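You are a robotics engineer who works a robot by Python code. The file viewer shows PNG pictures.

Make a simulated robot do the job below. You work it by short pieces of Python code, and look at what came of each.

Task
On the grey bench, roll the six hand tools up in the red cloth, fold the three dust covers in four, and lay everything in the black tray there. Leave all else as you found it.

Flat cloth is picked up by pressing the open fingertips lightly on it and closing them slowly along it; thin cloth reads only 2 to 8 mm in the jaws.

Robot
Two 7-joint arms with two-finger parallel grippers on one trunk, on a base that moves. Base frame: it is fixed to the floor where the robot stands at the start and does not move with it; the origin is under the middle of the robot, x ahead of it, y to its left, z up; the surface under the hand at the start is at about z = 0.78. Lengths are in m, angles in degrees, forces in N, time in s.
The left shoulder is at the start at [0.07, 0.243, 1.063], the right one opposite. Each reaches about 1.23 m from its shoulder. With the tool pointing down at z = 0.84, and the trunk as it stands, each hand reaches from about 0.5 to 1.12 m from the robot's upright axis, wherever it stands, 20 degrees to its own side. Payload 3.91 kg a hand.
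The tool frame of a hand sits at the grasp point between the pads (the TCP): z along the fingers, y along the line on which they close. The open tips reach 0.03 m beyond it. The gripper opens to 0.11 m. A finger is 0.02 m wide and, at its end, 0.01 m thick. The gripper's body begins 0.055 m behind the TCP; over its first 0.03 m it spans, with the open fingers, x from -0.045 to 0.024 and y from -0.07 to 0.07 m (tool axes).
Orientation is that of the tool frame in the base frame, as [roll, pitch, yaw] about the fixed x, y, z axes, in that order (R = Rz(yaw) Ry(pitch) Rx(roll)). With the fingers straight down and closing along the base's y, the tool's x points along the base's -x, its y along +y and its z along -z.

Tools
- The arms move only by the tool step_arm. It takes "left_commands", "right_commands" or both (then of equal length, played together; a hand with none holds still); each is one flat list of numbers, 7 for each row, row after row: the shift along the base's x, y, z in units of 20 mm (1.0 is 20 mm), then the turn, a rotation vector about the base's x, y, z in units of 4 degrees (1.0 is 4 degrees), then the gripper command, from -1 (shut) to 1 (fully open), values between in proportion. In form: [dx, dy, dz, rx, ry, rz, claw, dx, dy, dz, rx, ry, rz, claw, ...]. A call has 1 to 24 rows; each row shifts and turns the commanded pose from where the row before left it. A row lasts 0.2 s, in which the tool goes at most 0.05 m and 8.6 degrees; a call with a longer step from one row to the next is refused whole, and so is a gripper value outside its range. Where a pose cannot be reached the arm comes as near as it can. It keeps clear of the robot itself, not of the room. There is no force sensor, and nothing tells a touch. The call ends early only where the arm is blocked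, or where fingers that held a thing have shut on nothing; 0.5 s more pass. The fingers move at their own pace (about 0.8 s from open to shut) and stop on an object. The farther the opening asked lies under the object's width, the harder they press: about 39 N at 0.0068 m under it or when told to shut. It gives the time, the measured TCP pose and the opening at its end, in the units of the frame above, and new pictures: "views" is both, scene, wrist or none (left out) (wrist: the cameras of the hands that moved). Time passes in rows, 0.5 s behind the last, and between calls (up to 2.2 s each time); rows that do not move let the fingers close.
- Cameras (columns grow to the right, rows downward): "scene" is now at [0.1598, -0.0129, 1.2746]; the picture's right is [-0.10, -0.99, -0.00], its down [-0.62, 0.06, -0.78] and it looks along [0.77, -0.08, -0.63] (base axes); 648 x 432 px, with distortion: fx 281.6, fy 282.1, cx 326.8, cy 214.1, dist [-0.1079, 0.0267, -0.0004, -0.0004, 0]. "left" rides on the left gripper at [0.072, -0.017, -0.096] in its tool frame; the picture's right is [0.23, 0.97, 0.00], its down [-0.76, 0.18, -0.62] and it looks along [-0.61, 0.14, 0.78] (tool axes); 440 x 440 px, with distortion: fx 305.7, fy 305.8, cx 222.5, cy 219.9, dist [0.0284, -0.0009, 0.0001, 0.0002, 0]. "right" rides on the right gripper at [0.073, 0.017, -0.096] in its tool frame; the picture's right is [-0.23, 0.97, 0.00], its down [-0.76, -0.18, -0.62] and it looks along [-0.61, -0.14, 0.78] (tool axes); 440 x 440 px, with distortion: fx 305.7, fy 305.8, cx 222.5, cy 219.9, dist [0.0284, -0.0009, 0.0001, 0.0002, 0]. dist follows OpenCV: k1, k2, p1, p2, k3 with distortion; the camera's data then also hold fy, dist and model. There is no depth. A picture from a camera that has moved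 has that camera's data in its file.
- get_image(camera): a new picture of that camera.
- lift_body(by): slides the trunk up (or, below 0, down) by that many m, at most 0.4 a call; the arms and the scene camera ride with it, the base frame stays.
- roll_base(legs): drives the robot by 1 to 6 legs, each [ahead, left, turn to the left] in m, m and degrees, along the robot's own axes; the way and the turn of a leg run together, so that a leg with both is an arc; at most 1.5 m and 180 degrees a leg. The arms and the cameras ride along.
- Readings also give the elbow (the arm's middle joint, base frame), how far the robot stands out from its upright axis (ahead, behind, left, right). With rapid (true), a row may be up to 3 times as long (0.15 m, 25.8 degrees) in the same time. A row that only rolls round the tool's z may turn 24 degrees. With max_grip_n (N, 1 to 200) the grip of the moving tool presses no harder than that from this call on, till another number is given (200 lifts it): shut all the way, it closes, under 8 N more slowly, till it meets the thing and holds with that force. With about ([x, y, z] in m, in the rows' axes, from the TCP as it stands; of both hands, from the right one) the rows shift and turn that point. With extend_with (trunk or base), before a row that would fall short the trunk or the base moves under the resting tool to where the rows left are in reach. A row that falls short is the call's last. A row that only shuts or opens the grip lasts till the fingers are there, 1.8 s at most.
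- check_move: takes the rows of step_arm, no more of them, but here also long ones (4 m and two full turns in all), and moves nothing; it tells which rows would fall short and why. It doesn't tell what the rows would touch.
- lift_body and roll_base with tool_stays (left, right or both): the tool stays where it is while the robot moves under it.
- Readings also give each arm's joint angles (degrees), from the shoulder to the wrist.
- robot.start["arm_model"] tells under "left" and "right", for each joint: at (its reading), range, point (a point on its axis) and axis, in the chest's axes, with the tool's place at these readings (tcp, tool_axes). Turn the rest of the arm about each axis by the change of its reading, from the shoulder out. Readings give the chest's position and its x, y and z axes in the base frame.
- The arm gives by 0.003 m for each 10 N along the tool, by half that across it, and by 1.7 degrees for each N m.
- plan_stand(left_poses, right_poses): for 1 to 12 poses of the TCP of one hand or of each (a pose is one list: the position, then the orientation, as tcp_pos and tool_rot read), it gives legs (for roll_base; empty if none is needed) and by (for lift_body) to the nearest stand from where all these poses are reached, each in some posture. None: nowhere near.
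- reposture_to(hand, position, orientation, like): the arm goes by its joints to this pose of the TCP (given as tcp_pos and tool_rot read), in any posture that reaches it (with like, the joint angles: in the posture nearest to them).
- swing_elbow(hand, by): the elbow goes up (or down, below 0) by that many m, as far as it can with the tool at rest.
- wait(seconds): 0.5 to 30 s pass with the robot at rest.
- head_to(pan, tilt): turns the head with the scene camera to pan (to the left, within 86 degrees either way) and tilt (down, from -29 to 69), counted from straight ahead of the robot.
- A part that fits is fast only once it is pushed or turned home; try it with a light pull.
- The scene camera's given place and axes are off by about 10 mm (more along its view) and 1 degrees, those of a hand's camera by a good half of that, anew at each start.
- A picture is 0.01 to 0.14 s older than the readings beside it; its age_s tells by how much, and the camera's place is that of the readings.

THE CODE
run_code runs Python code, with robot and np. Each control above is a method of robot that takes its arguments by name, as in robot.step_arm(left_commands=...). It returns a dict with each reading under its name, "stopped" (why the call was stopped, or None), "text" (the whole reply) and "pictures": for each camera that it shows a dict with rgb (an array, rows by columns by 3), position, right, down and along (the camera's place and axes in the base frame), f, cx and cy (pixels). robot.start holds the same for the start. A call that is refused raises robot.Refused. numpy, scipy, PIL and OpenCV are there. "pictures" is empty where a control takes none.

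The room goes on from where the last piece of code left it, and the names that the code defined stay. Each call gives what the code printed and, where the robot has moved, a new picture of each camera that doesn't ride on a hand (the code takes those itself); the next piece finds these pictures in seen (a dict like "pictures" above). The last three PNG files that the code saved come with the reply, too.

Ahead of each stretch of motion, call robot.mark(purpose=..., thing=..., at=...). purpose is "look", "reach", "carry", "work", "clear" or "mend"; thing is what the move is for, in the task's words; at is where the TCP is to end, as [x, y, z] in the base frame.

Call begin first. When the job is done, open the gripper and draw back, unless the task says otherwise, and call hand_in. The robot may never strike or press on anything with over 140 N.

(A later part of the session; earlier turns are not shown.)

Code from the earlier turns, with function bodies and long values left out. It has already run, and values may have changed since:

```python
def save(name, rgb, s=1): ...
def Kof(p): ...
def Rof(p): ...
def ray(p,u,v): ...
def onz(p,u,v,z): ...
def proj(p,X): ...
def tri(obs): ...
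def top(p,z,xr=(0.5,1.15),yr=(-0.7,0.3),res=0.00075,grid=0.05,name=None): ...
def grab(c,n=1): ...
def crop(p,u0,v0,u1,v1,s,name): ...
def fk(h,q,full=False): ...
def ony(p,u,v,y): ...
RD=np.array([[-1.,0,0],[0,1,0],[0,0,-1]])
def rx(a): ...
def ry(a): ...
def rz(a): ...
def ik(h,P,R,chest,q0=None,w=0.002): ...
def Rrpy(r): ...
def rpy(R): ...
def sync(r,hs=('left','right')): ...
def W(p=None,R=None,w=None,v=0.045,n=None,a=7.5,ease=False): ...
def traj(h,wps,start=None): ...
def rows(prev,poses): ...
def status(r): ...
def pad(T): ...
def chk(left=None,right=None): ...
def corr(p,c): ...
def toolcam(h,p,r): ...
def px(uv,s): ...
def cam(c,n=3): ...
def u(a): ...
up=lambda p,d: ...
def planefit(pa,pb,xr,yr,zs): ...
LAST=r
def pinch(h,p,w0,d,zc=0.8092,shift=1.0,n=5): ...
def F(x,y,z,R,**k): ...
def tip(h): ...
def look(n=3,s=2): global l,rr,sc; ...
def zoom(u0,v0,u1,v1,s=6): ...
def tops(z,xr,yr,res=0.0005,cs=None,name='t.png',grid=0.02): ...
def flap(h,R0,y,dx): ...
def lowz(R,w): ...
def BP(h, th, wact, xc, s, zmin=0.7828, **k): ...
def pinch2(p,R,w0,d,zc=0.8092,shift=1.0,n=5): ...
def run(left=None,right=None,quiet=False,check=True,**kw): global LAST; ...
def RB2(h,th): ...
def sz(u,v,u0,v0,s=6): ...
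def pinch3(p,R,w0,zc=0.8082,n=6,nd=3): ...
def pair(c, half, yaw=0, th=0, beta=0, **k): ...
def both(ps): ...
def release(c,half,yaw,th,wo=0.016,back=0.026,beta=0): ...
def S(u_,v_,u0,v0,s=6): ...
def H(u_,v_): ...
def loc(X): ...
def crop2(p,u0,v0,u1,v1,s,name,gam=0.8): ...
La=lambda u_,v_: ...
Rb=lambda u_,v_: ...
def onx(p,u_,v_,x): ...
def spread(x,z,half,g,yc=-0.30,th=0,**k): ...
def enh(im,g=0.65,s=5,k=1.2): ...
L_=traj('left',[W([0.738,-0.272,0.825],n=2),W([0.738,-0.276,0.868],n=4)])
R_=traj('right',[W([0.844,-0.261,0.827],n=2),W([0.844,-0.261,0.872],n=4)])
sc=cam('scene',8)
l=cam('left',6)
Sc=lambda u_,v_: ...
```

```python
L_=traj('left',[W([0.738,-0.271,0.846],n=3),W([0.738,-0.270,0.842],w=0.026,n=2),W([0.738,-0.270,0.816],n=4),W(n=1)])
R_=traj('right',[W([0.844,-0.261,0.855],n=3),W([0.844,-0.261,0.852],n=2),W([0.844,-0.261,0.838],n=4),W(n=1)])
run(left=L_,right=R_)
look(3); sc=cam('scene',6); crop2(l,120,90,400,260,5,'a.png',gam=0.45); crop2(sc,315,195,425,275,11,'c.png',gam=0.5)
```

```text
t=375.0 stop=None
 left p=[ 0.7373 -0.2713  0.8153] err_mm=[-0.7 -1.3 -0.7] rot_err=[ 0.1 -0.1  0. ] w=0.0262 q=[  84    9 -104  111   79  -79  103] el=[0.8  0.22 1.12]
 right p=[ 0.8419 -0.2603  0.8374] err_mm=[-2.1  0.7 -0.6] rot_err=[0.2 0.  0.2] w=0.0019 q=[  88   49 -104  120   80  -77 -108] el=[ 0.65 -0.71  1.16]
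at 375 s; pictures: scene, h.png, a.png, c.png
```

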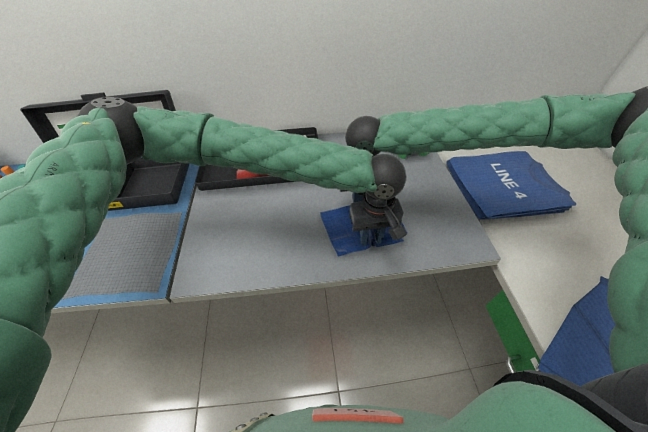

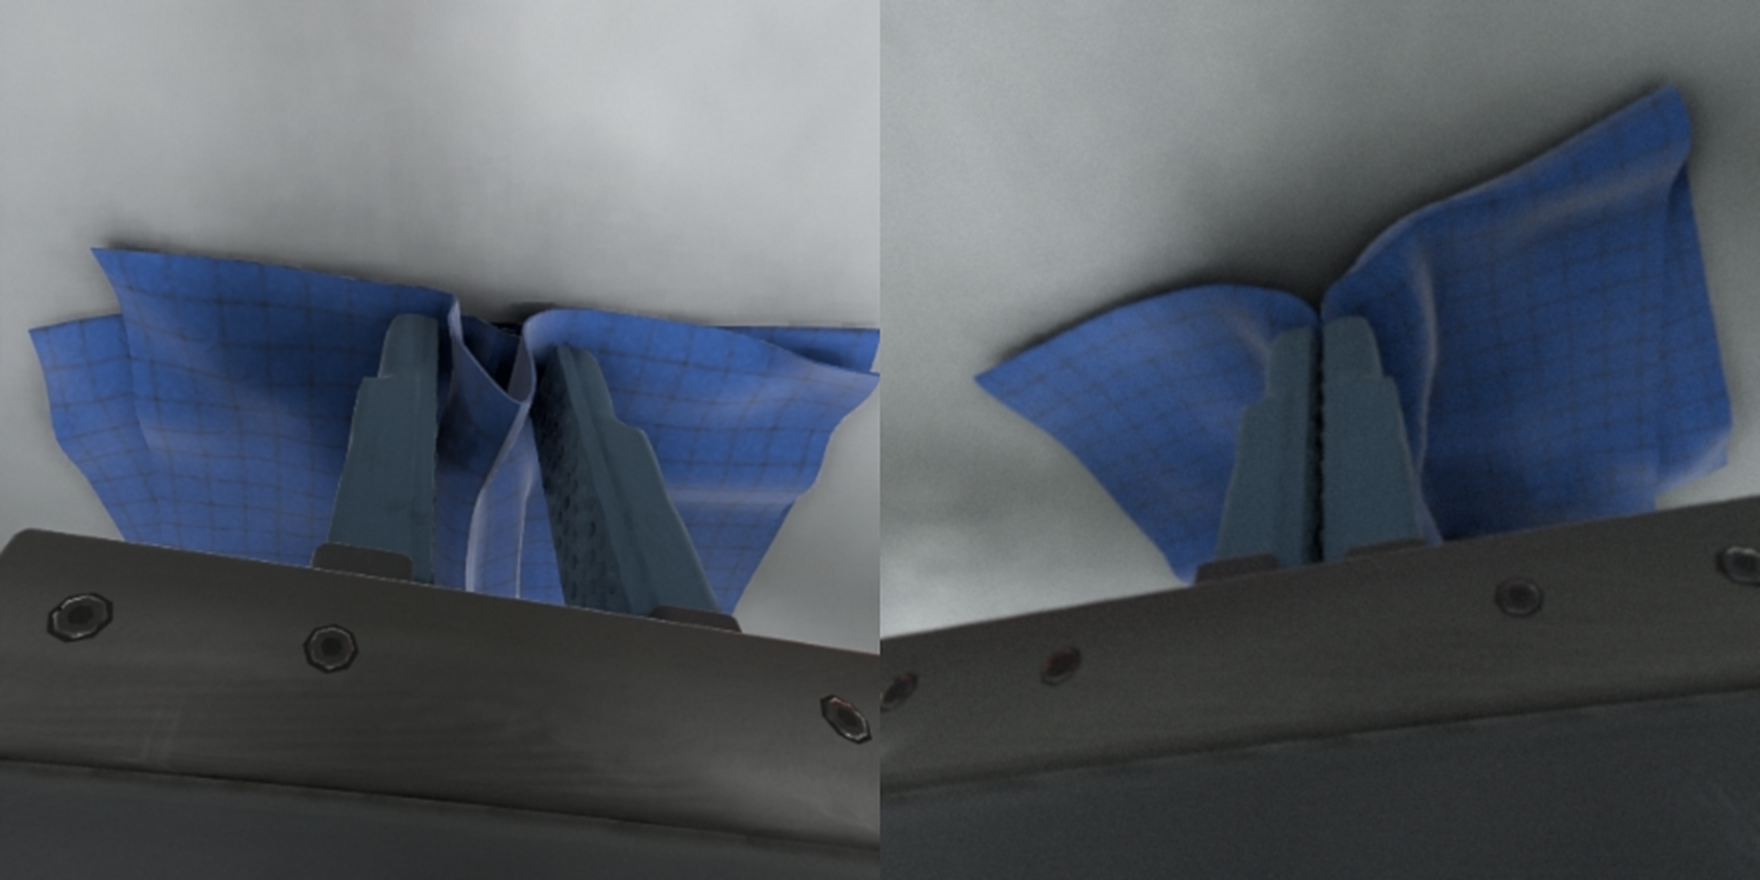

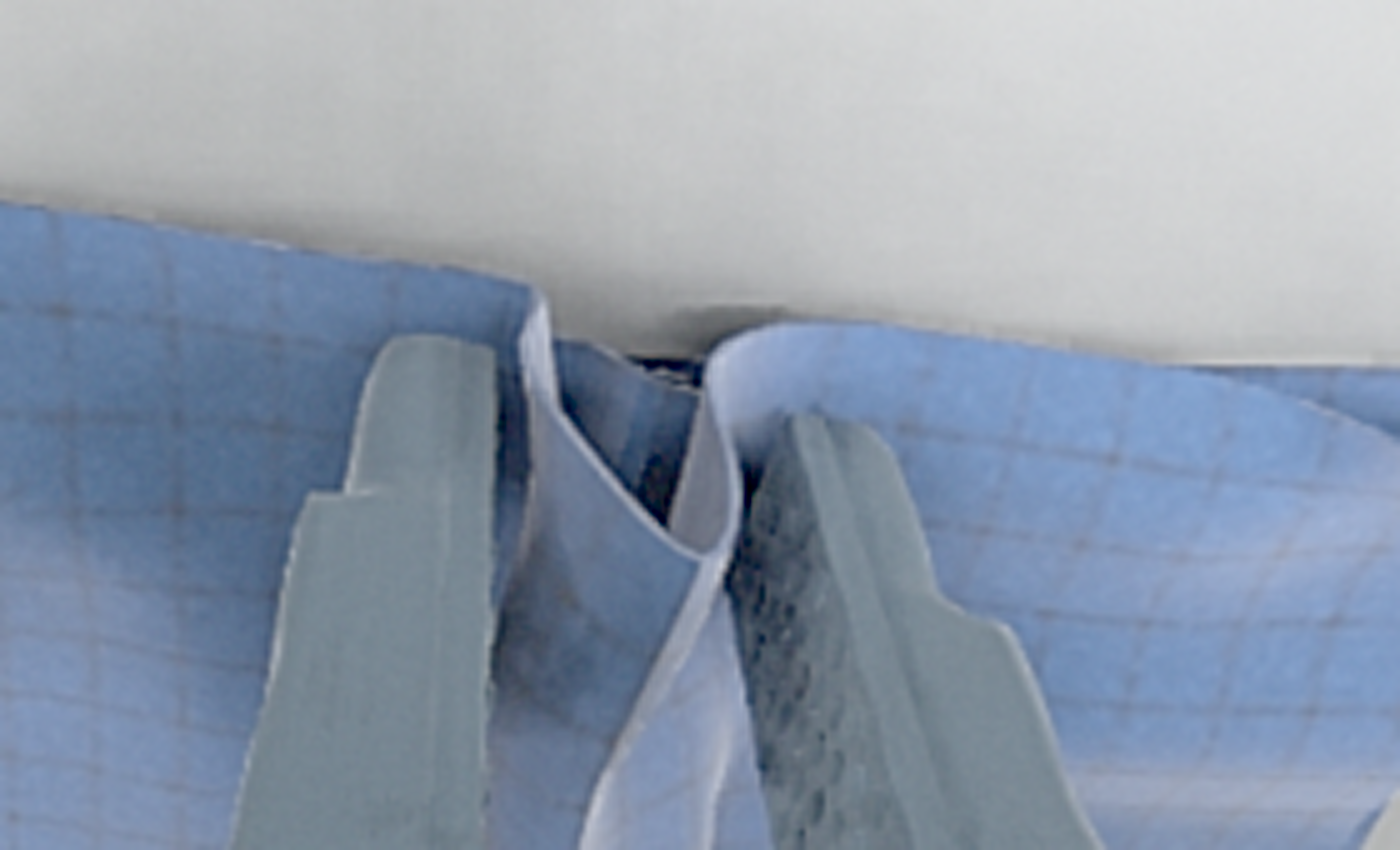

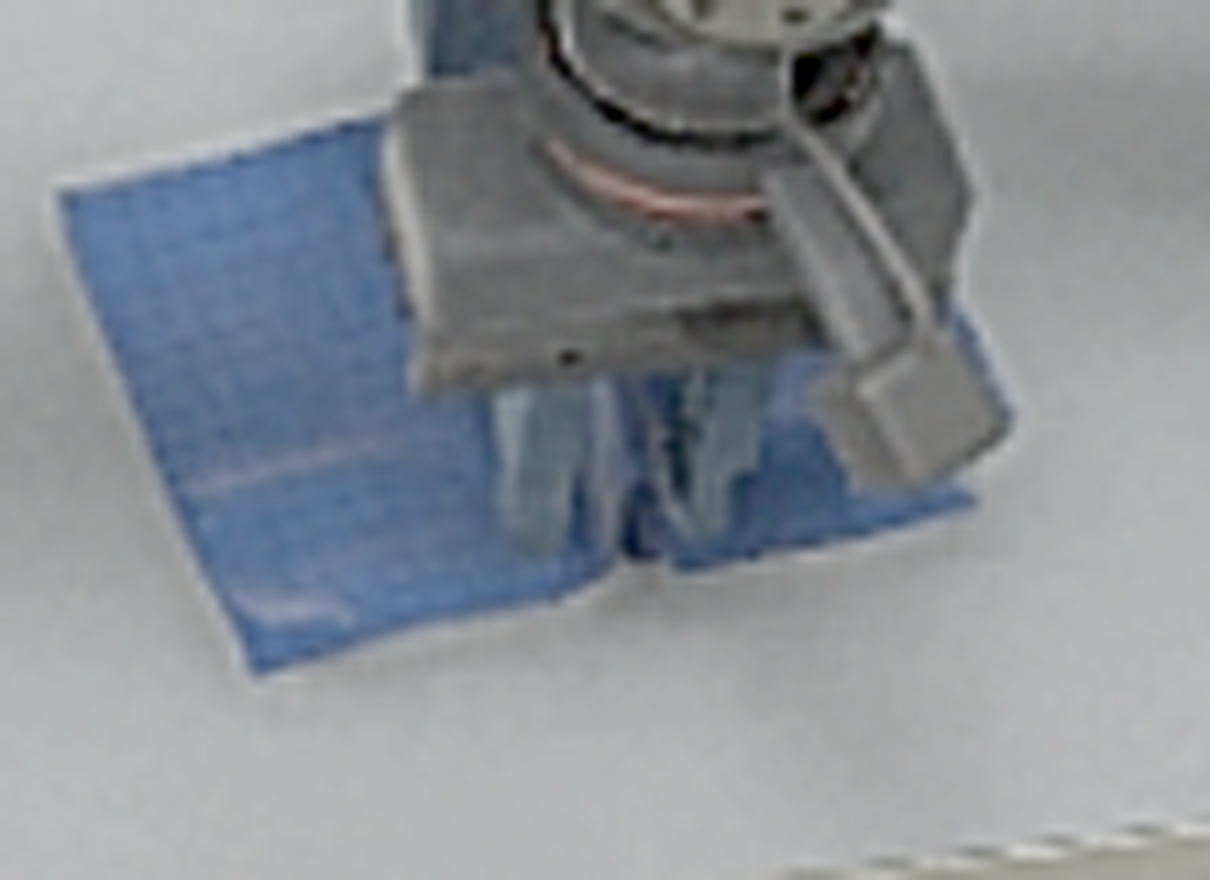

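```python
run(left=traj('left',[W([0.7385,-0.270,0.8145],w=0.008,n=3),W(w=0.0,n=1),W(n=1)]))
def pairo(c,half,yaw=0,th=0,dl=0.0,dr=0.0,**k):
    q=pair(c,half,yaw,th,**k)
    q['left']['p']=q['left']['p']+dl*q['left']['R'][:,2]; q['right']['p']=q['right']['p']+dr*q['right']['R'][:,2]
    return q
print(LAST['left_width'])
if LAST['left_width']>0.001:
    robot.mark(purpose='work',thing='blue dust cover',at=[0.85,-0.17,0.98])
    hf=0.054; dl=0.014
    ps=[pairo([0.791,-0.266,0.825],hf,93,0,dl,n=2),pairo([0.791,-0.266,0.90],hf,92,0,dl,n=5),pairo([0.82,-0.25,0.95],hf,72,0,dl,n=3),pairo([0.88,-0.20,0.965],hf,35,-8,dl,n=5)]
    run(**both(ps))
look(3); zoom(270,130,430,250)
```

```text
t=377.4 stop=None
 left p=[ 0.7381 -0.2715  0.814 ] err_mm=[-0.4 -1.5 -0.5] rot_err=[ 0.4  0.1 -0. ] w=0.0027 q=[  84    9 -104  111   79  -79  103] el=[0.8  0.21 1.12]
 right p=[ 0.8419 -0.2603  0.8377] err_mm=[-2.1  0.7 -0.3] rot_err=[0.2 0.  0.2] w=0.0019 q=[  88   49 -104  120   80  -77 -108] el=[ 0.65 -0.71  1.16]
0.0027
t=380.9 stop=None
 left p=[ 0.8464 -0.1575  0.9799] err_mm=[-0.8 -0.5 -0.9] rot_err=[-0.1 -0.3 -0.1] w=0.0027 q=[ 97  21 -98 113  86 -87  36] el=[0.78 0.33 1.23]
 right p=[ 0.9063 -0.2457  0.9939] err_mm=[-1.3  0.9 -0.8] rot_err=[-0.1  0.2  0.2] w=0.0019 q=[ 97  49 -97 117  88 -80 -57] el=[ 0.65 -0.71  1.22]
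at 382 s; pictures: scene, h.png, z.png
```

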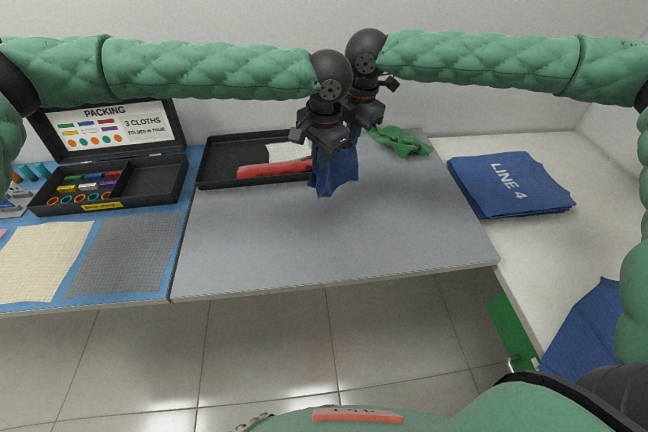

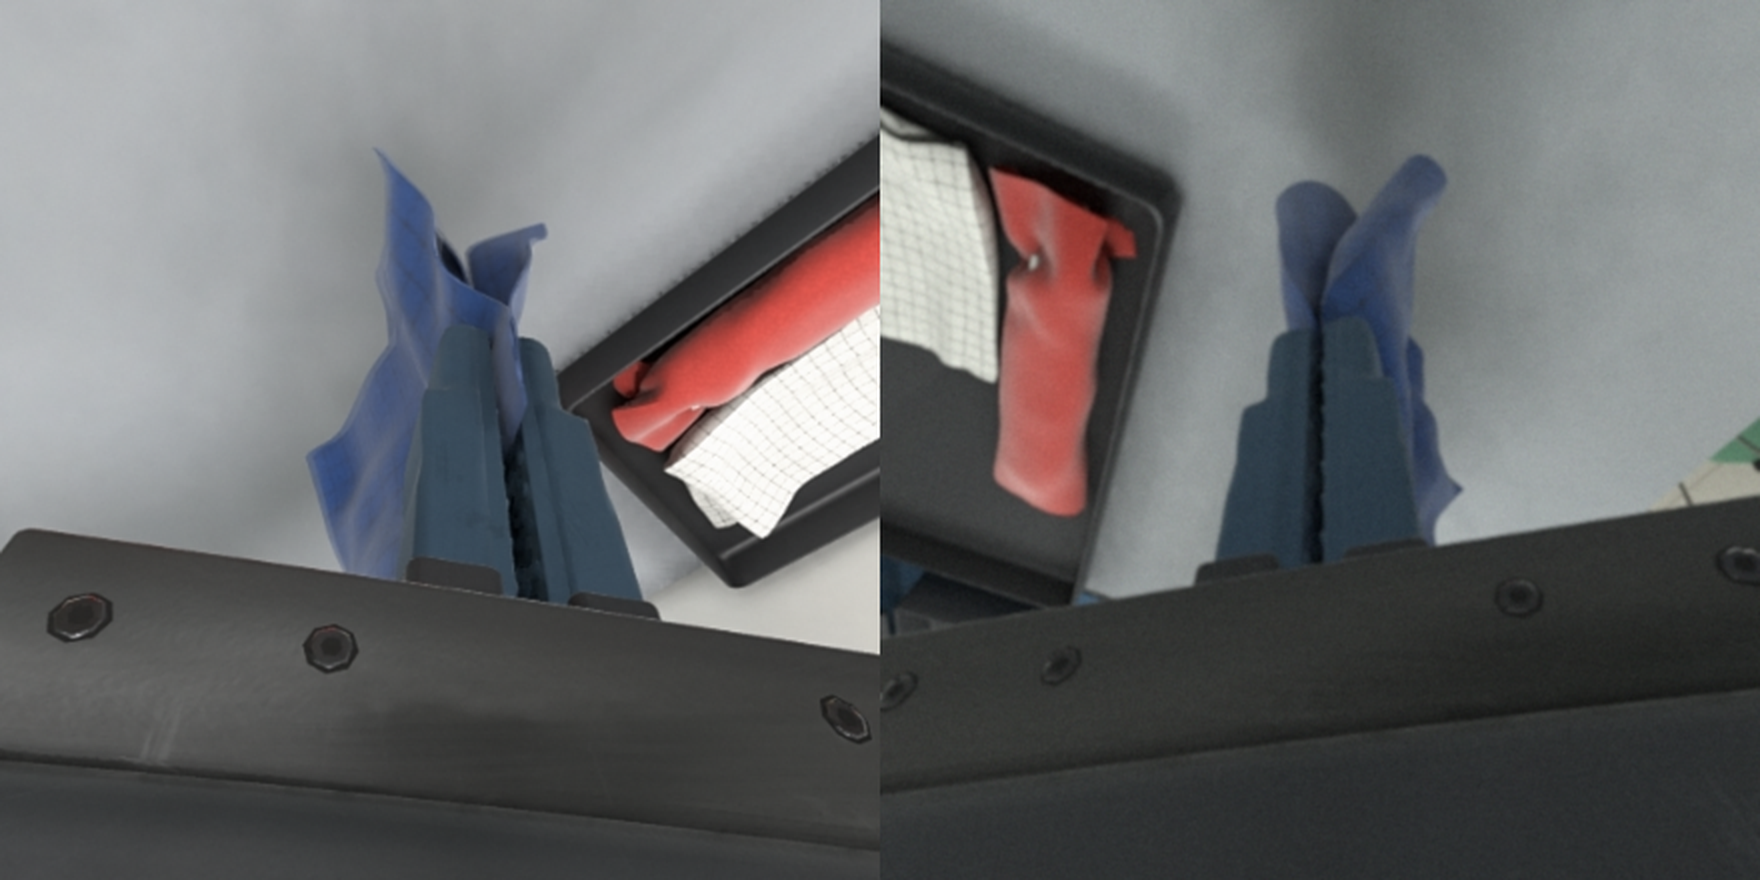

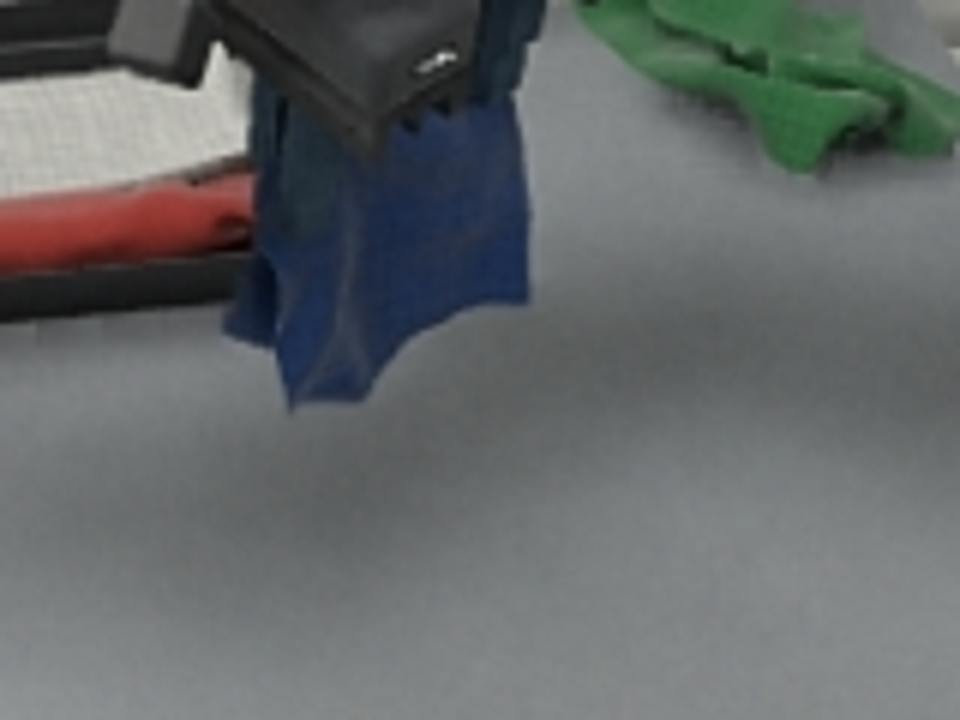

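```python
l=cam('left',4); rr=cam('right',4); sc=cam('scene',8)
crop2(l,140,60,300,260,5,'a.png',gam=0.5); crop2(sc,298,140,368,208,15,'c.png',gam=0.4); crop2(rr,180,60,310,260,5,'b.png',gam=0.5)
```

```text
at 382 s; pictures: a.png, c.png, b.png
```

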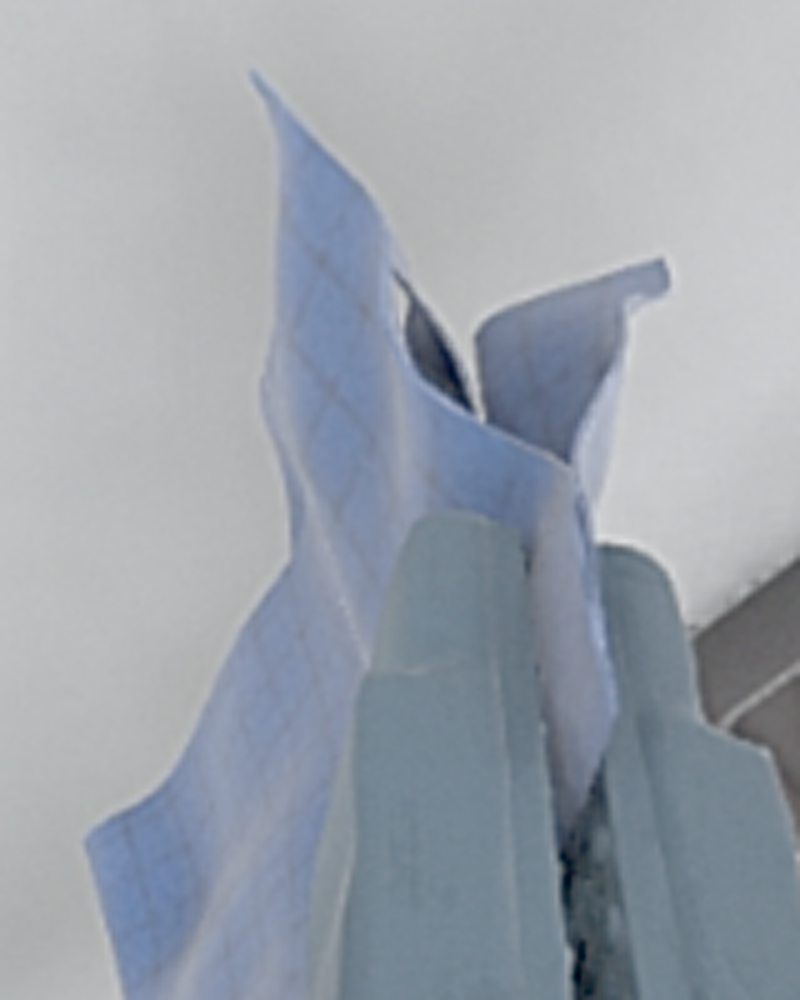

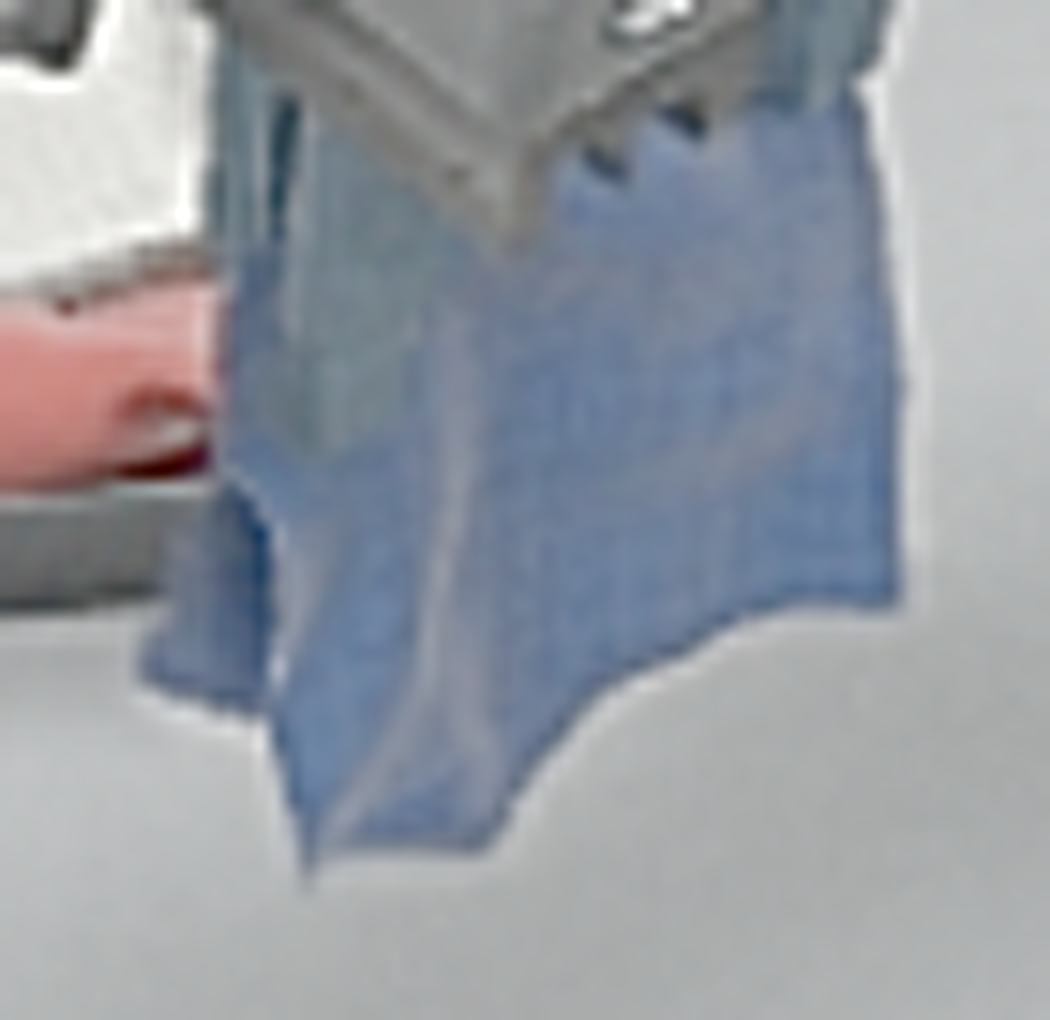

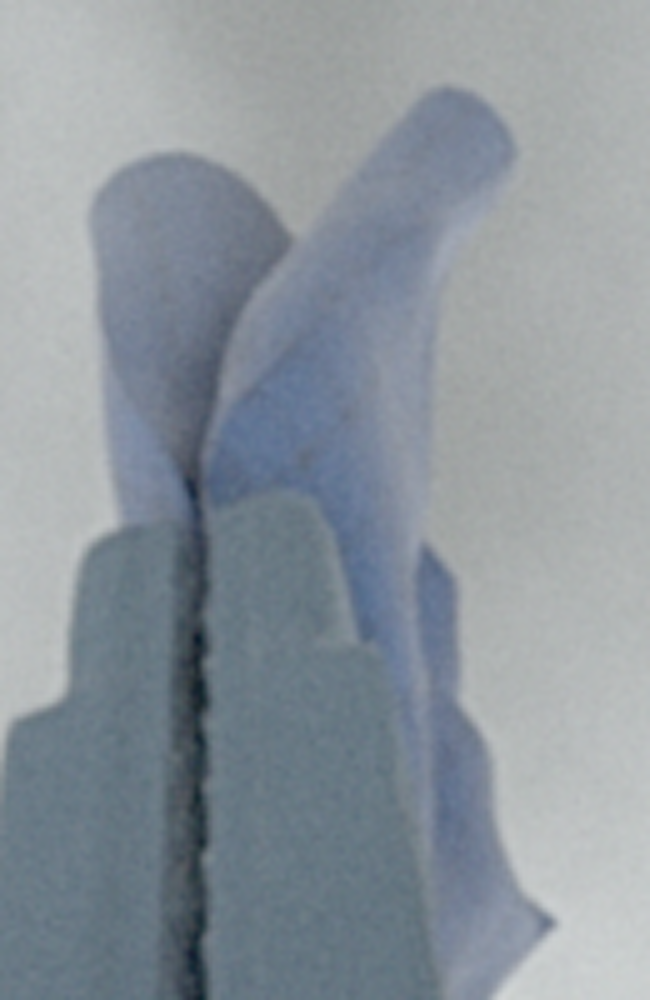

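```python
La=lambda u_,v_:(l,*S(u_,v_,140,60,5)); Rb=lambda u_,v_:(rr,*S(u_,v_,180,60,5)); Sc=lambda u_,v_:(sc,*S(u_,v_,298,140,15))
c=np.array([0.88,-0.20,0.965])
for nm,ob in [('near L',[La(253,72),Sc(308,880),Rb(553,922)]),('far L',[La(665,262),Sc(140,670)]),('near R',[La(88,840),Sc(900,605),Rb(515,150)]),('inner',[La(265,390),Sc(490,850)])]:
    X,res=tri(ob); print(nm,loc(X),np.round(res,4))
```

```text
near L [-0.024  0.078 -0.085] [0.0009 0.0004 0.0007]
far L [ 0.03   0.067 -0.082] [0. 0.]
near R [-0.032 -0.058 -0.105] [0.0005 0.0005 0.0002]
inner [-0.012  0.024 -0.124] [0.001 0.001]
at 382 s; pictures: none, as the robot has not moved
```

```python
robot.mark(purpose='carry',thing='blue dust cover',at=[1.09,0.10,0.82])
dl=0.018
ps=[pairo([0.905,-0.13,0.968],hf,15,-8,dl,n=3),pairo([0.93,-0.06,0.97],hf,0,-10,dl,n=3)]
run(**both(ps))
robot.wait(seconds=0.5)
l=cam('left',3); rr=cam('right',3); sc=cam('scene',8)
crop2(l,120,50,320,270,5,'a.png',gam=0.5); crop2(sc,235,120,325,205,12,'c.png',gam=0.4); crop2(rr,170,50,330,270,5,'b.png',gam=0.5)
```

```text
t=384.2 stop=None
 left p=[ 0.9275 -0.0076  0.9808] err_mm=[-0.4 -1.6 -1. ] rot_err=[ 0.  -0.1  0.3] w=0.0027 q=[ 97  37 -99 113  83 -81 -14] el=[0.72 0.46 1.23]
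 right p=[ 0.9235 -0.1127  0.9987] err_mm=[-1.3  1.3 -0.8] rot_err=[-0.2  0.1  0.4] w=0.0019 q=[ 98  34 -97 112  84 -83 -12] el=[ 0.74 -0.59  1.24]
at 385 s; pictures: scene, a.png, c.png, b.png
```

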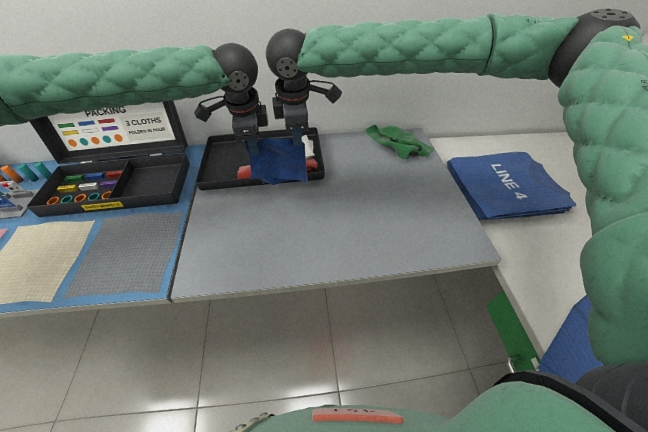

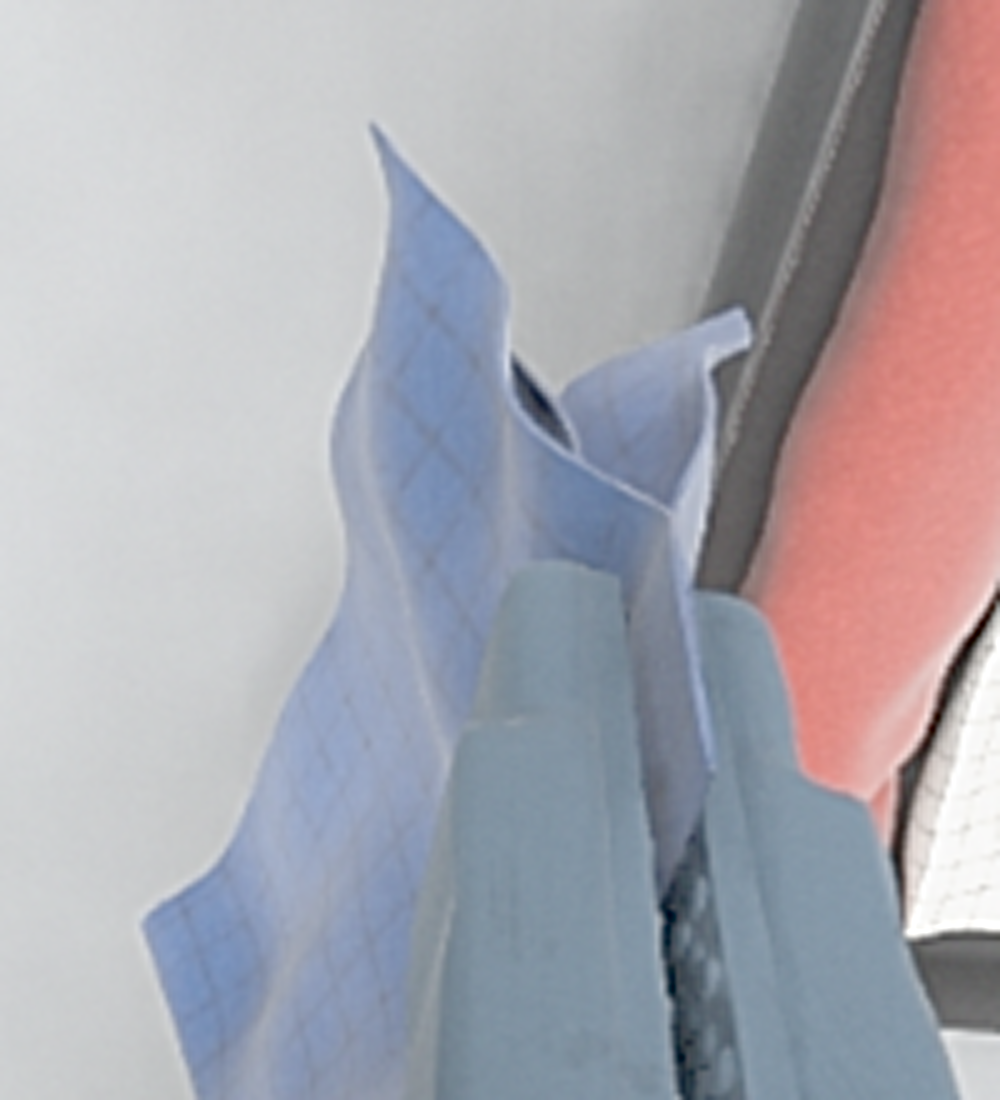

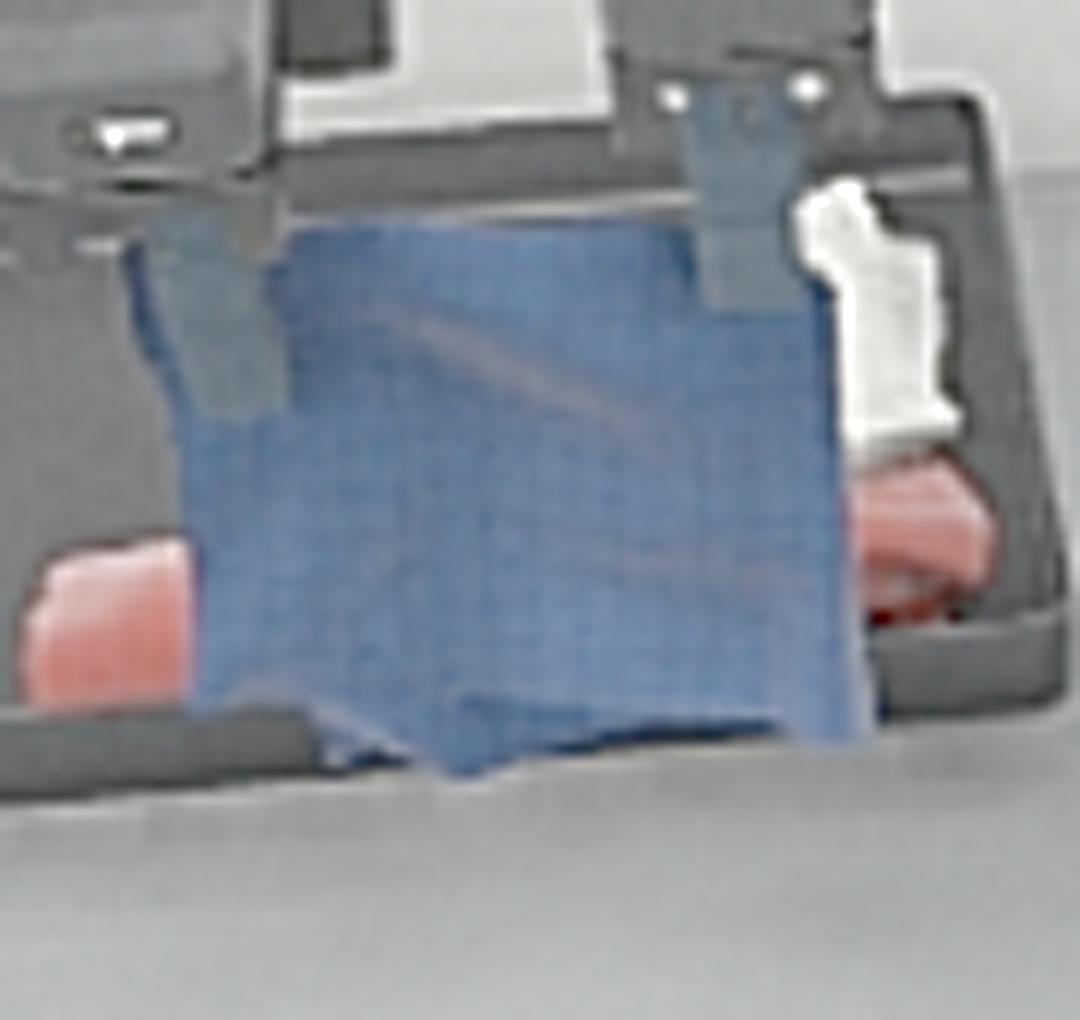

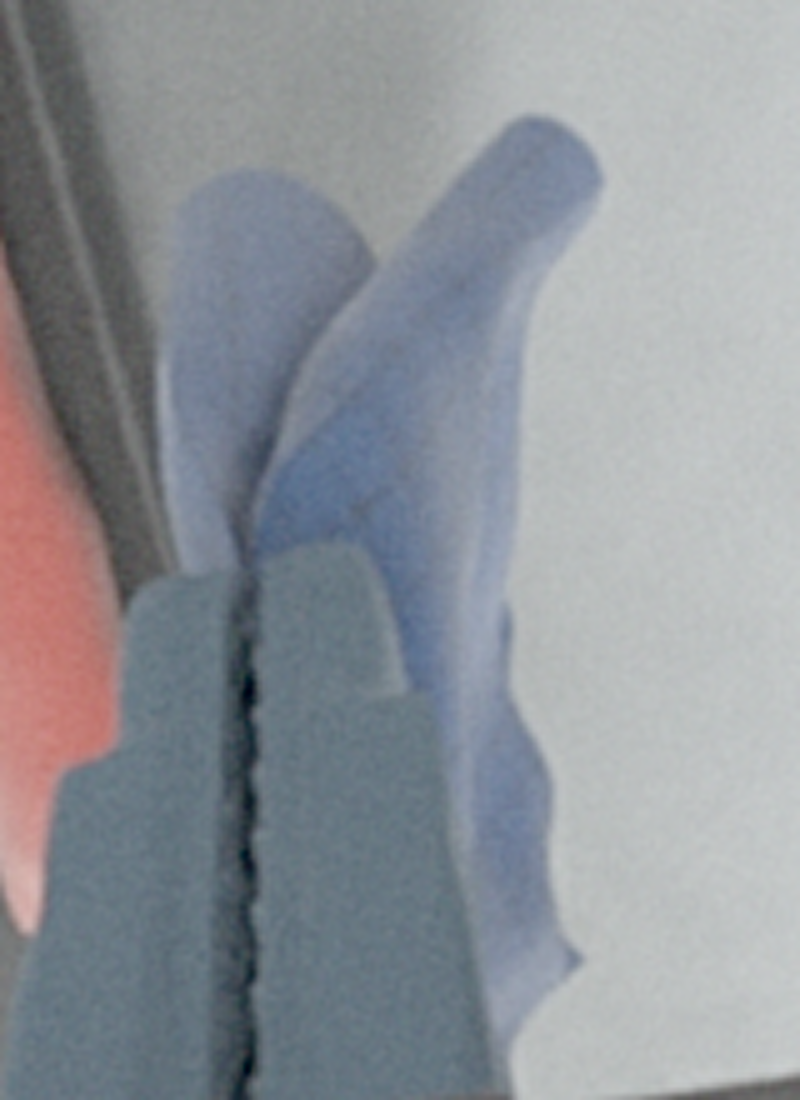

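```python
Sc=lambda u_,v_:(sc,*S(u_,v_,235,120,12))
print(tip('left'),tip('right'))
for q in [(195,712),(335,765),(470,778),(455,700),(860,742),(125,250),(300,235),(690,230)]:
    print(q,[onx(*Sc(*q),x)[1:].round(3) for x in (0.91,0.93,0.95)])
La=lambda u_,v_:(l,*S(u_,v_,120,50,5)); Rb=lambda u_,v_:(rr,*S(u_,v_,170,50,5))
print(tri([La(372,122),Sc(195,712),Rb(582,962)]))
for q in [(335,765),(470,778)]:
    pts=np.array([onx(*Sc(*q),x) for x in (0.90,0.91,0.92,0.93,0.94,0.95,0.96)])
    print(q,'L',((proj(l,pts)-[120,50])*5).round(),'R',((proj(rr,pts)-[170,50])*5).round())
```

```text
[ 0.93312567 -0.006       0.95227346] [ 0.93  -0.114  0.97 ]
(195, 712) [array([0.016, 0.882]), array([0.02 , 0.864]), array([0.025, 0.847])]
(335, 765) [array([-0.011,  0.862]), array([-0.008,  0.844]), array([-0.004,  0.826])]
(470, 778) [array([-0.039,  0.854]), array([-0.037,  0.836]), array([-0.035,  0.818])]
(455, 700) [array([-0.039,  0.877]), array([-0.037,  0.86 ]), array([-0.035,  0.843])]
(860, 742) [array([-0.127,  0.853]), array([-0.128,  0.835]), array([-0.129,  0.817])]
(125, 250) [array([0.007, 0.999]), array([0.011, 0.986]), array([0.014, 0.973])]
(300, 235) [array([-0.027,  0.998]), array([-0.024,  0.985]), array([-0.021,  0.972])]
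(690, 230) [array([-0.101,  0.991]), array([-0.101,  0.978]), array([-0.101,  0.965])]
(array([0.91232258, 0.01786243, 0.87963615]), [np.float64(0.0009516482870276717), np.float64(0.0010857963274443086), np.float64(0.0005953687177378982)])
(335, 765) L [[237. 336.]
 [311. 311.]
 [378. 287.]
 [441. 266.]
 [499. 245.]
 [554. 226.]
 [604. 209.]] R [[634. 803.]
 [580. 784.]
 [530. 767.]
 [483. 751.]
 [439. 735.]
 [398. 721.]
 [359. 708.]]
(470, 778) L [[214. 503.]
 [281. 477.]
 [343. 453.]
 [400. 430.]
 [453. 409.]
 [503. 389.]
 [550. 371.]] R [[621. 650.]
 [565. 633.]
 [513. 618.]
 [464. 603.]
 [419. 590.]
 [377. 577.]
 [337. 566.]]
at 385 s; pictures: none, as the robot has not moved
```

```python
yb=0.066
ps=[pairo([1.02,0.01,0.972],hf,0,-17,dl,n=4),pairo([1.11,0.058,0.962],hf,0,-24,dl,n=3),pairo([1.17,yb,0.937],hf,0,-30,dl,n=3),pairo([1.199,yb,0.918],hf,0,-34,dl,n=3)]
run(**both(ps))
look(3); zoom(195,90,355,210)
```

```text
t=388.6 stop=None
 left p=[1.1914 0.1188 0.9262] err_mm=[-0.9 -1.2 -1.7] rot_err=[-0.2  0.1 -0.1] w=0.0027 q=[  92   37 -101   86   62  -59  -31] el=[0.72 0.46 1.18]
 right p=[1.1821 0.0129 0.9419] err_mm=[-0.1  0.9 -1. ] rot_err=[-0.3  0.4 -0.1] w=0.0019 q=[  93   13 -102   76   62  -67  -18] el=[ 0.8  -0.41  1.2 ]
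at 389 s; pictures: scene, h.png, z.png
```

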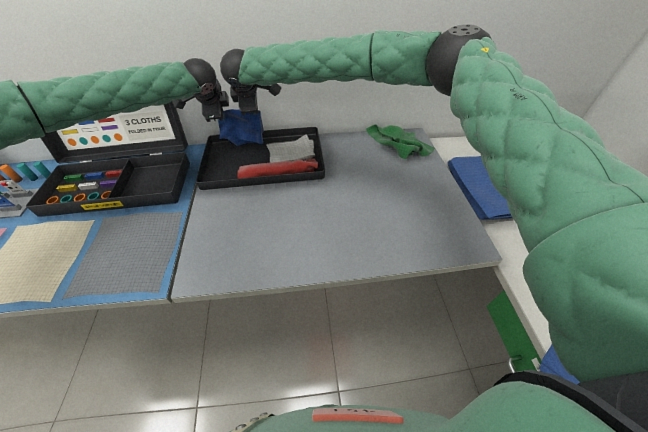

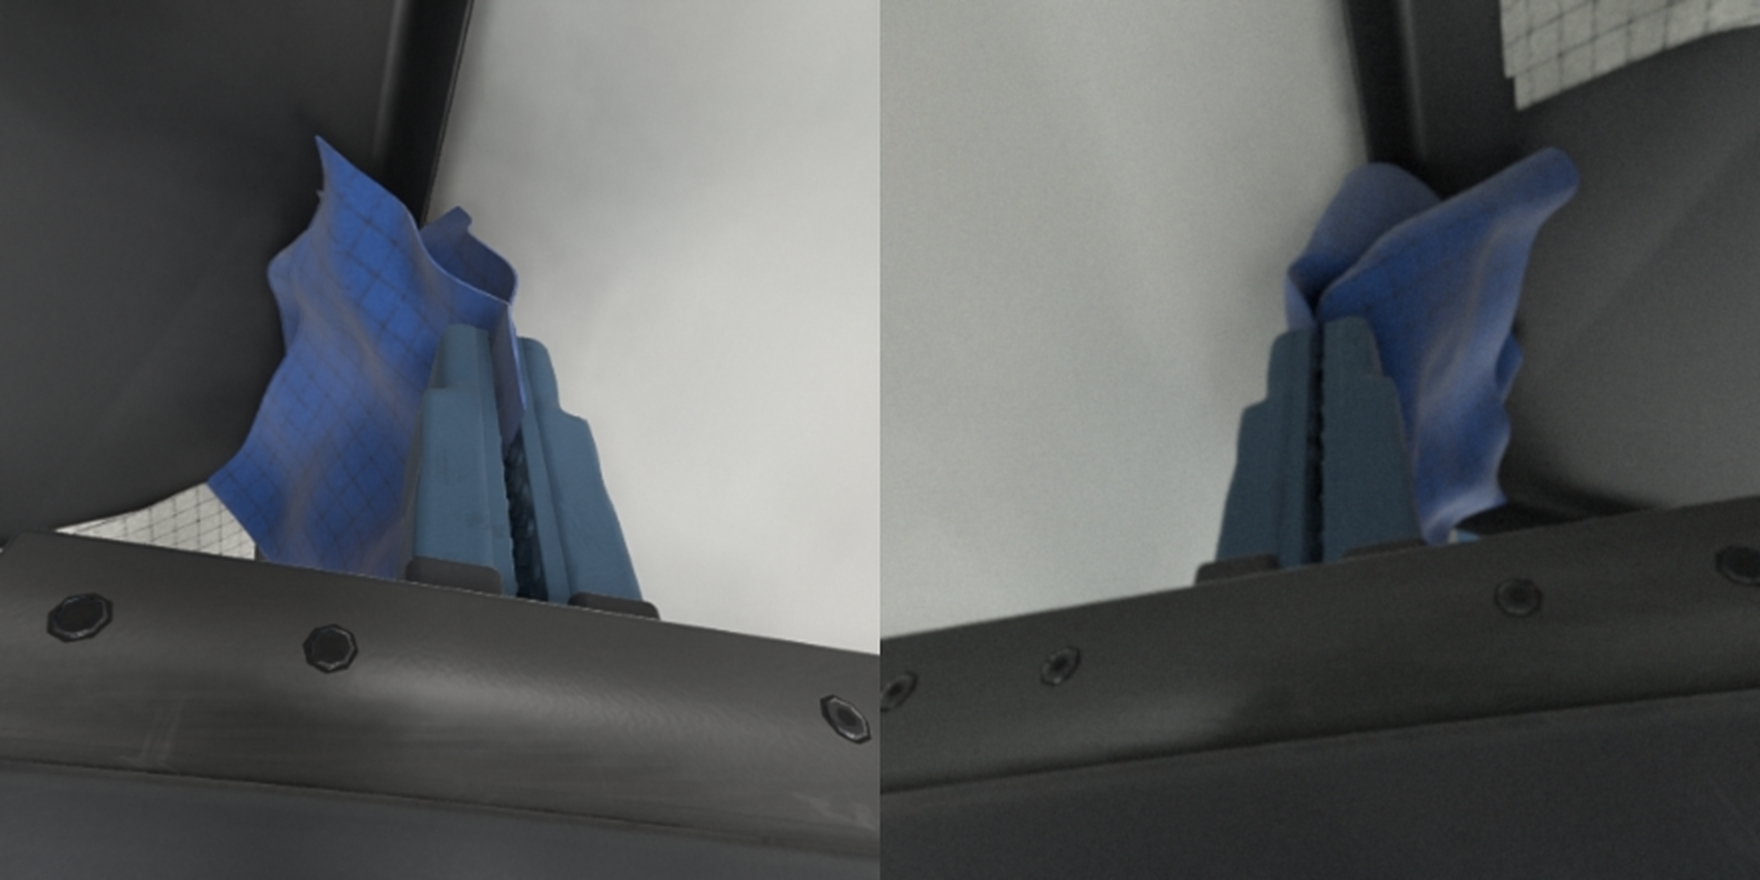

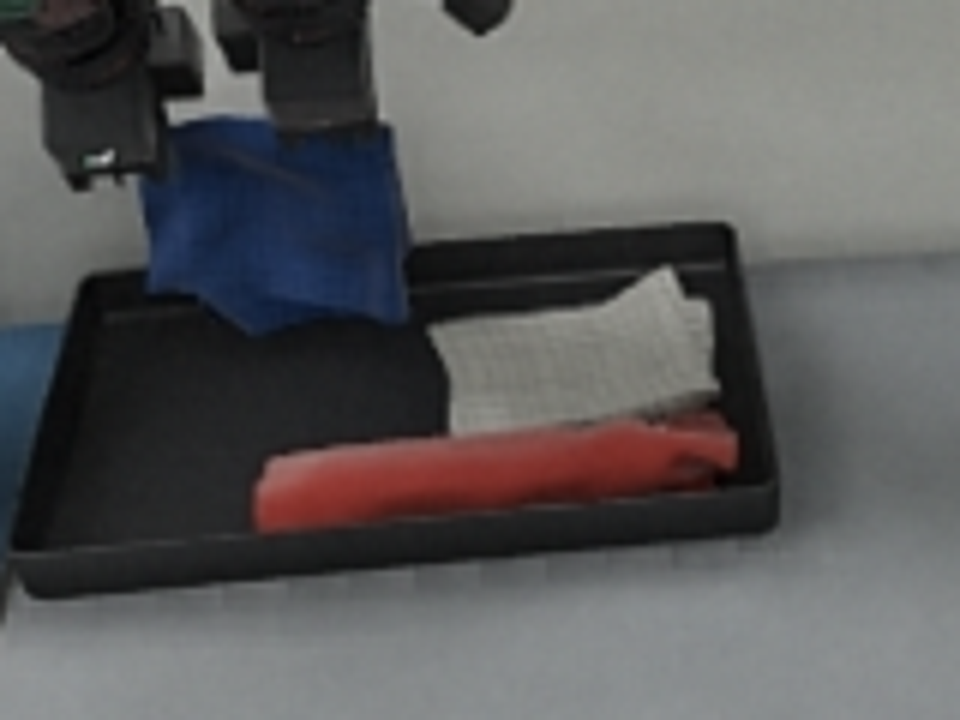

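```python
Sc=lambda u_,v_:(sc,*S(u_,v_,195,90))
for nm,ob in [('flute',[H(268,272),Sc(250,335)]),('flute3',[H(268,272),Sc(250,335),H(1520,350)]),('near R',[H(206,484),H(1577,180),Sc(405,322)]),('near L',[H(317,136),Sc(148,292),H(1507,500)]),('inner c',[H(318,190),Sc(215,312)])]:
    X,res=tri(ob); print(nm,X.round(3),np.round(res,4))
l=cam('left',6); crop2(l,90,55,270,270,5,'a.png',gam=0.45)
```

```text
flute [1.194 0.094 0.796] [0.0026 0.0026]
flute3 [1.198 0.092 0.792] [0.0024 0.0049 0.0032]
near R [1.17  0.007 0.809] [0.001  0.0032 0.0036]
near L [1.194 0.146 0.828] [0.0003 0.0005 0.0006]
inner c [1.213 0.119 0.797] [0.0023 0.0023]
at 389 s; pictures: a.png
```

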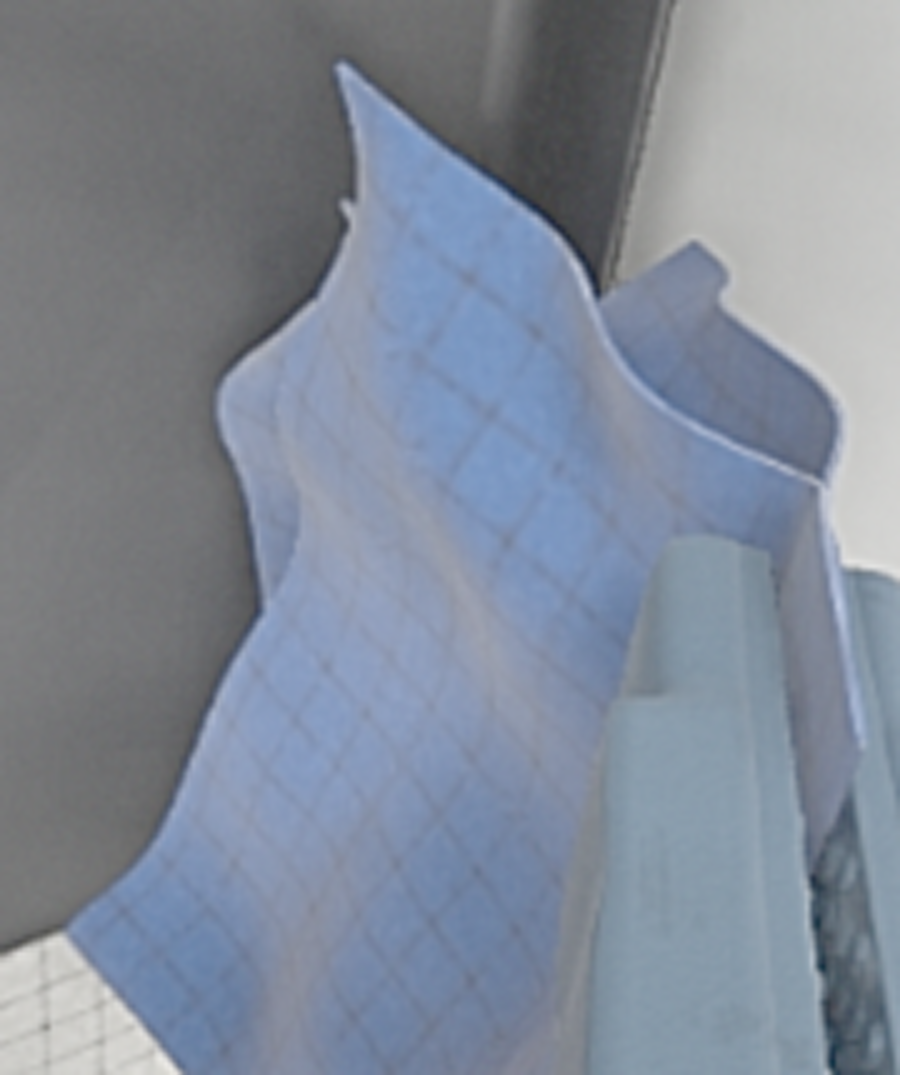

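```python
ps=[pairo([1.196,yb,0.905],hf,0,-37,dl,n=2),pairo([1.168,yb,0.894],hf,0,-40,dl,n=1),pairo([1.14,yb,0.882],hf,0,-42,dl,n=1),pairo([1.115,yb,0.862],hf,0,-42,dl,n=2)]
run(**both(ps))
look(3); zoom(195,90,355,210)
```

```text
t=391.5 stop=None
 left p=[1.1053 0.1191 0.8696] err_mm=[-1.7 -0.9 -1.3] rot_err=[-0.3 -0.2  0. ] w=0.0027 q=[  87   44 -103  101   42  -58  -14] el=[0.68 0.51 1.15]
 right p=[1.0947 0.0133 0.8831] err_mm=[-0.2  1.3 -1.2] rot_err=[-0.3  0.1 -0. ] w=0.0019 q=[  91   17 -106   92   45  -68    0] el=[ 0.8  -0.44  1.17]
at 392 s; pictures: scene, h.png, z.png
```

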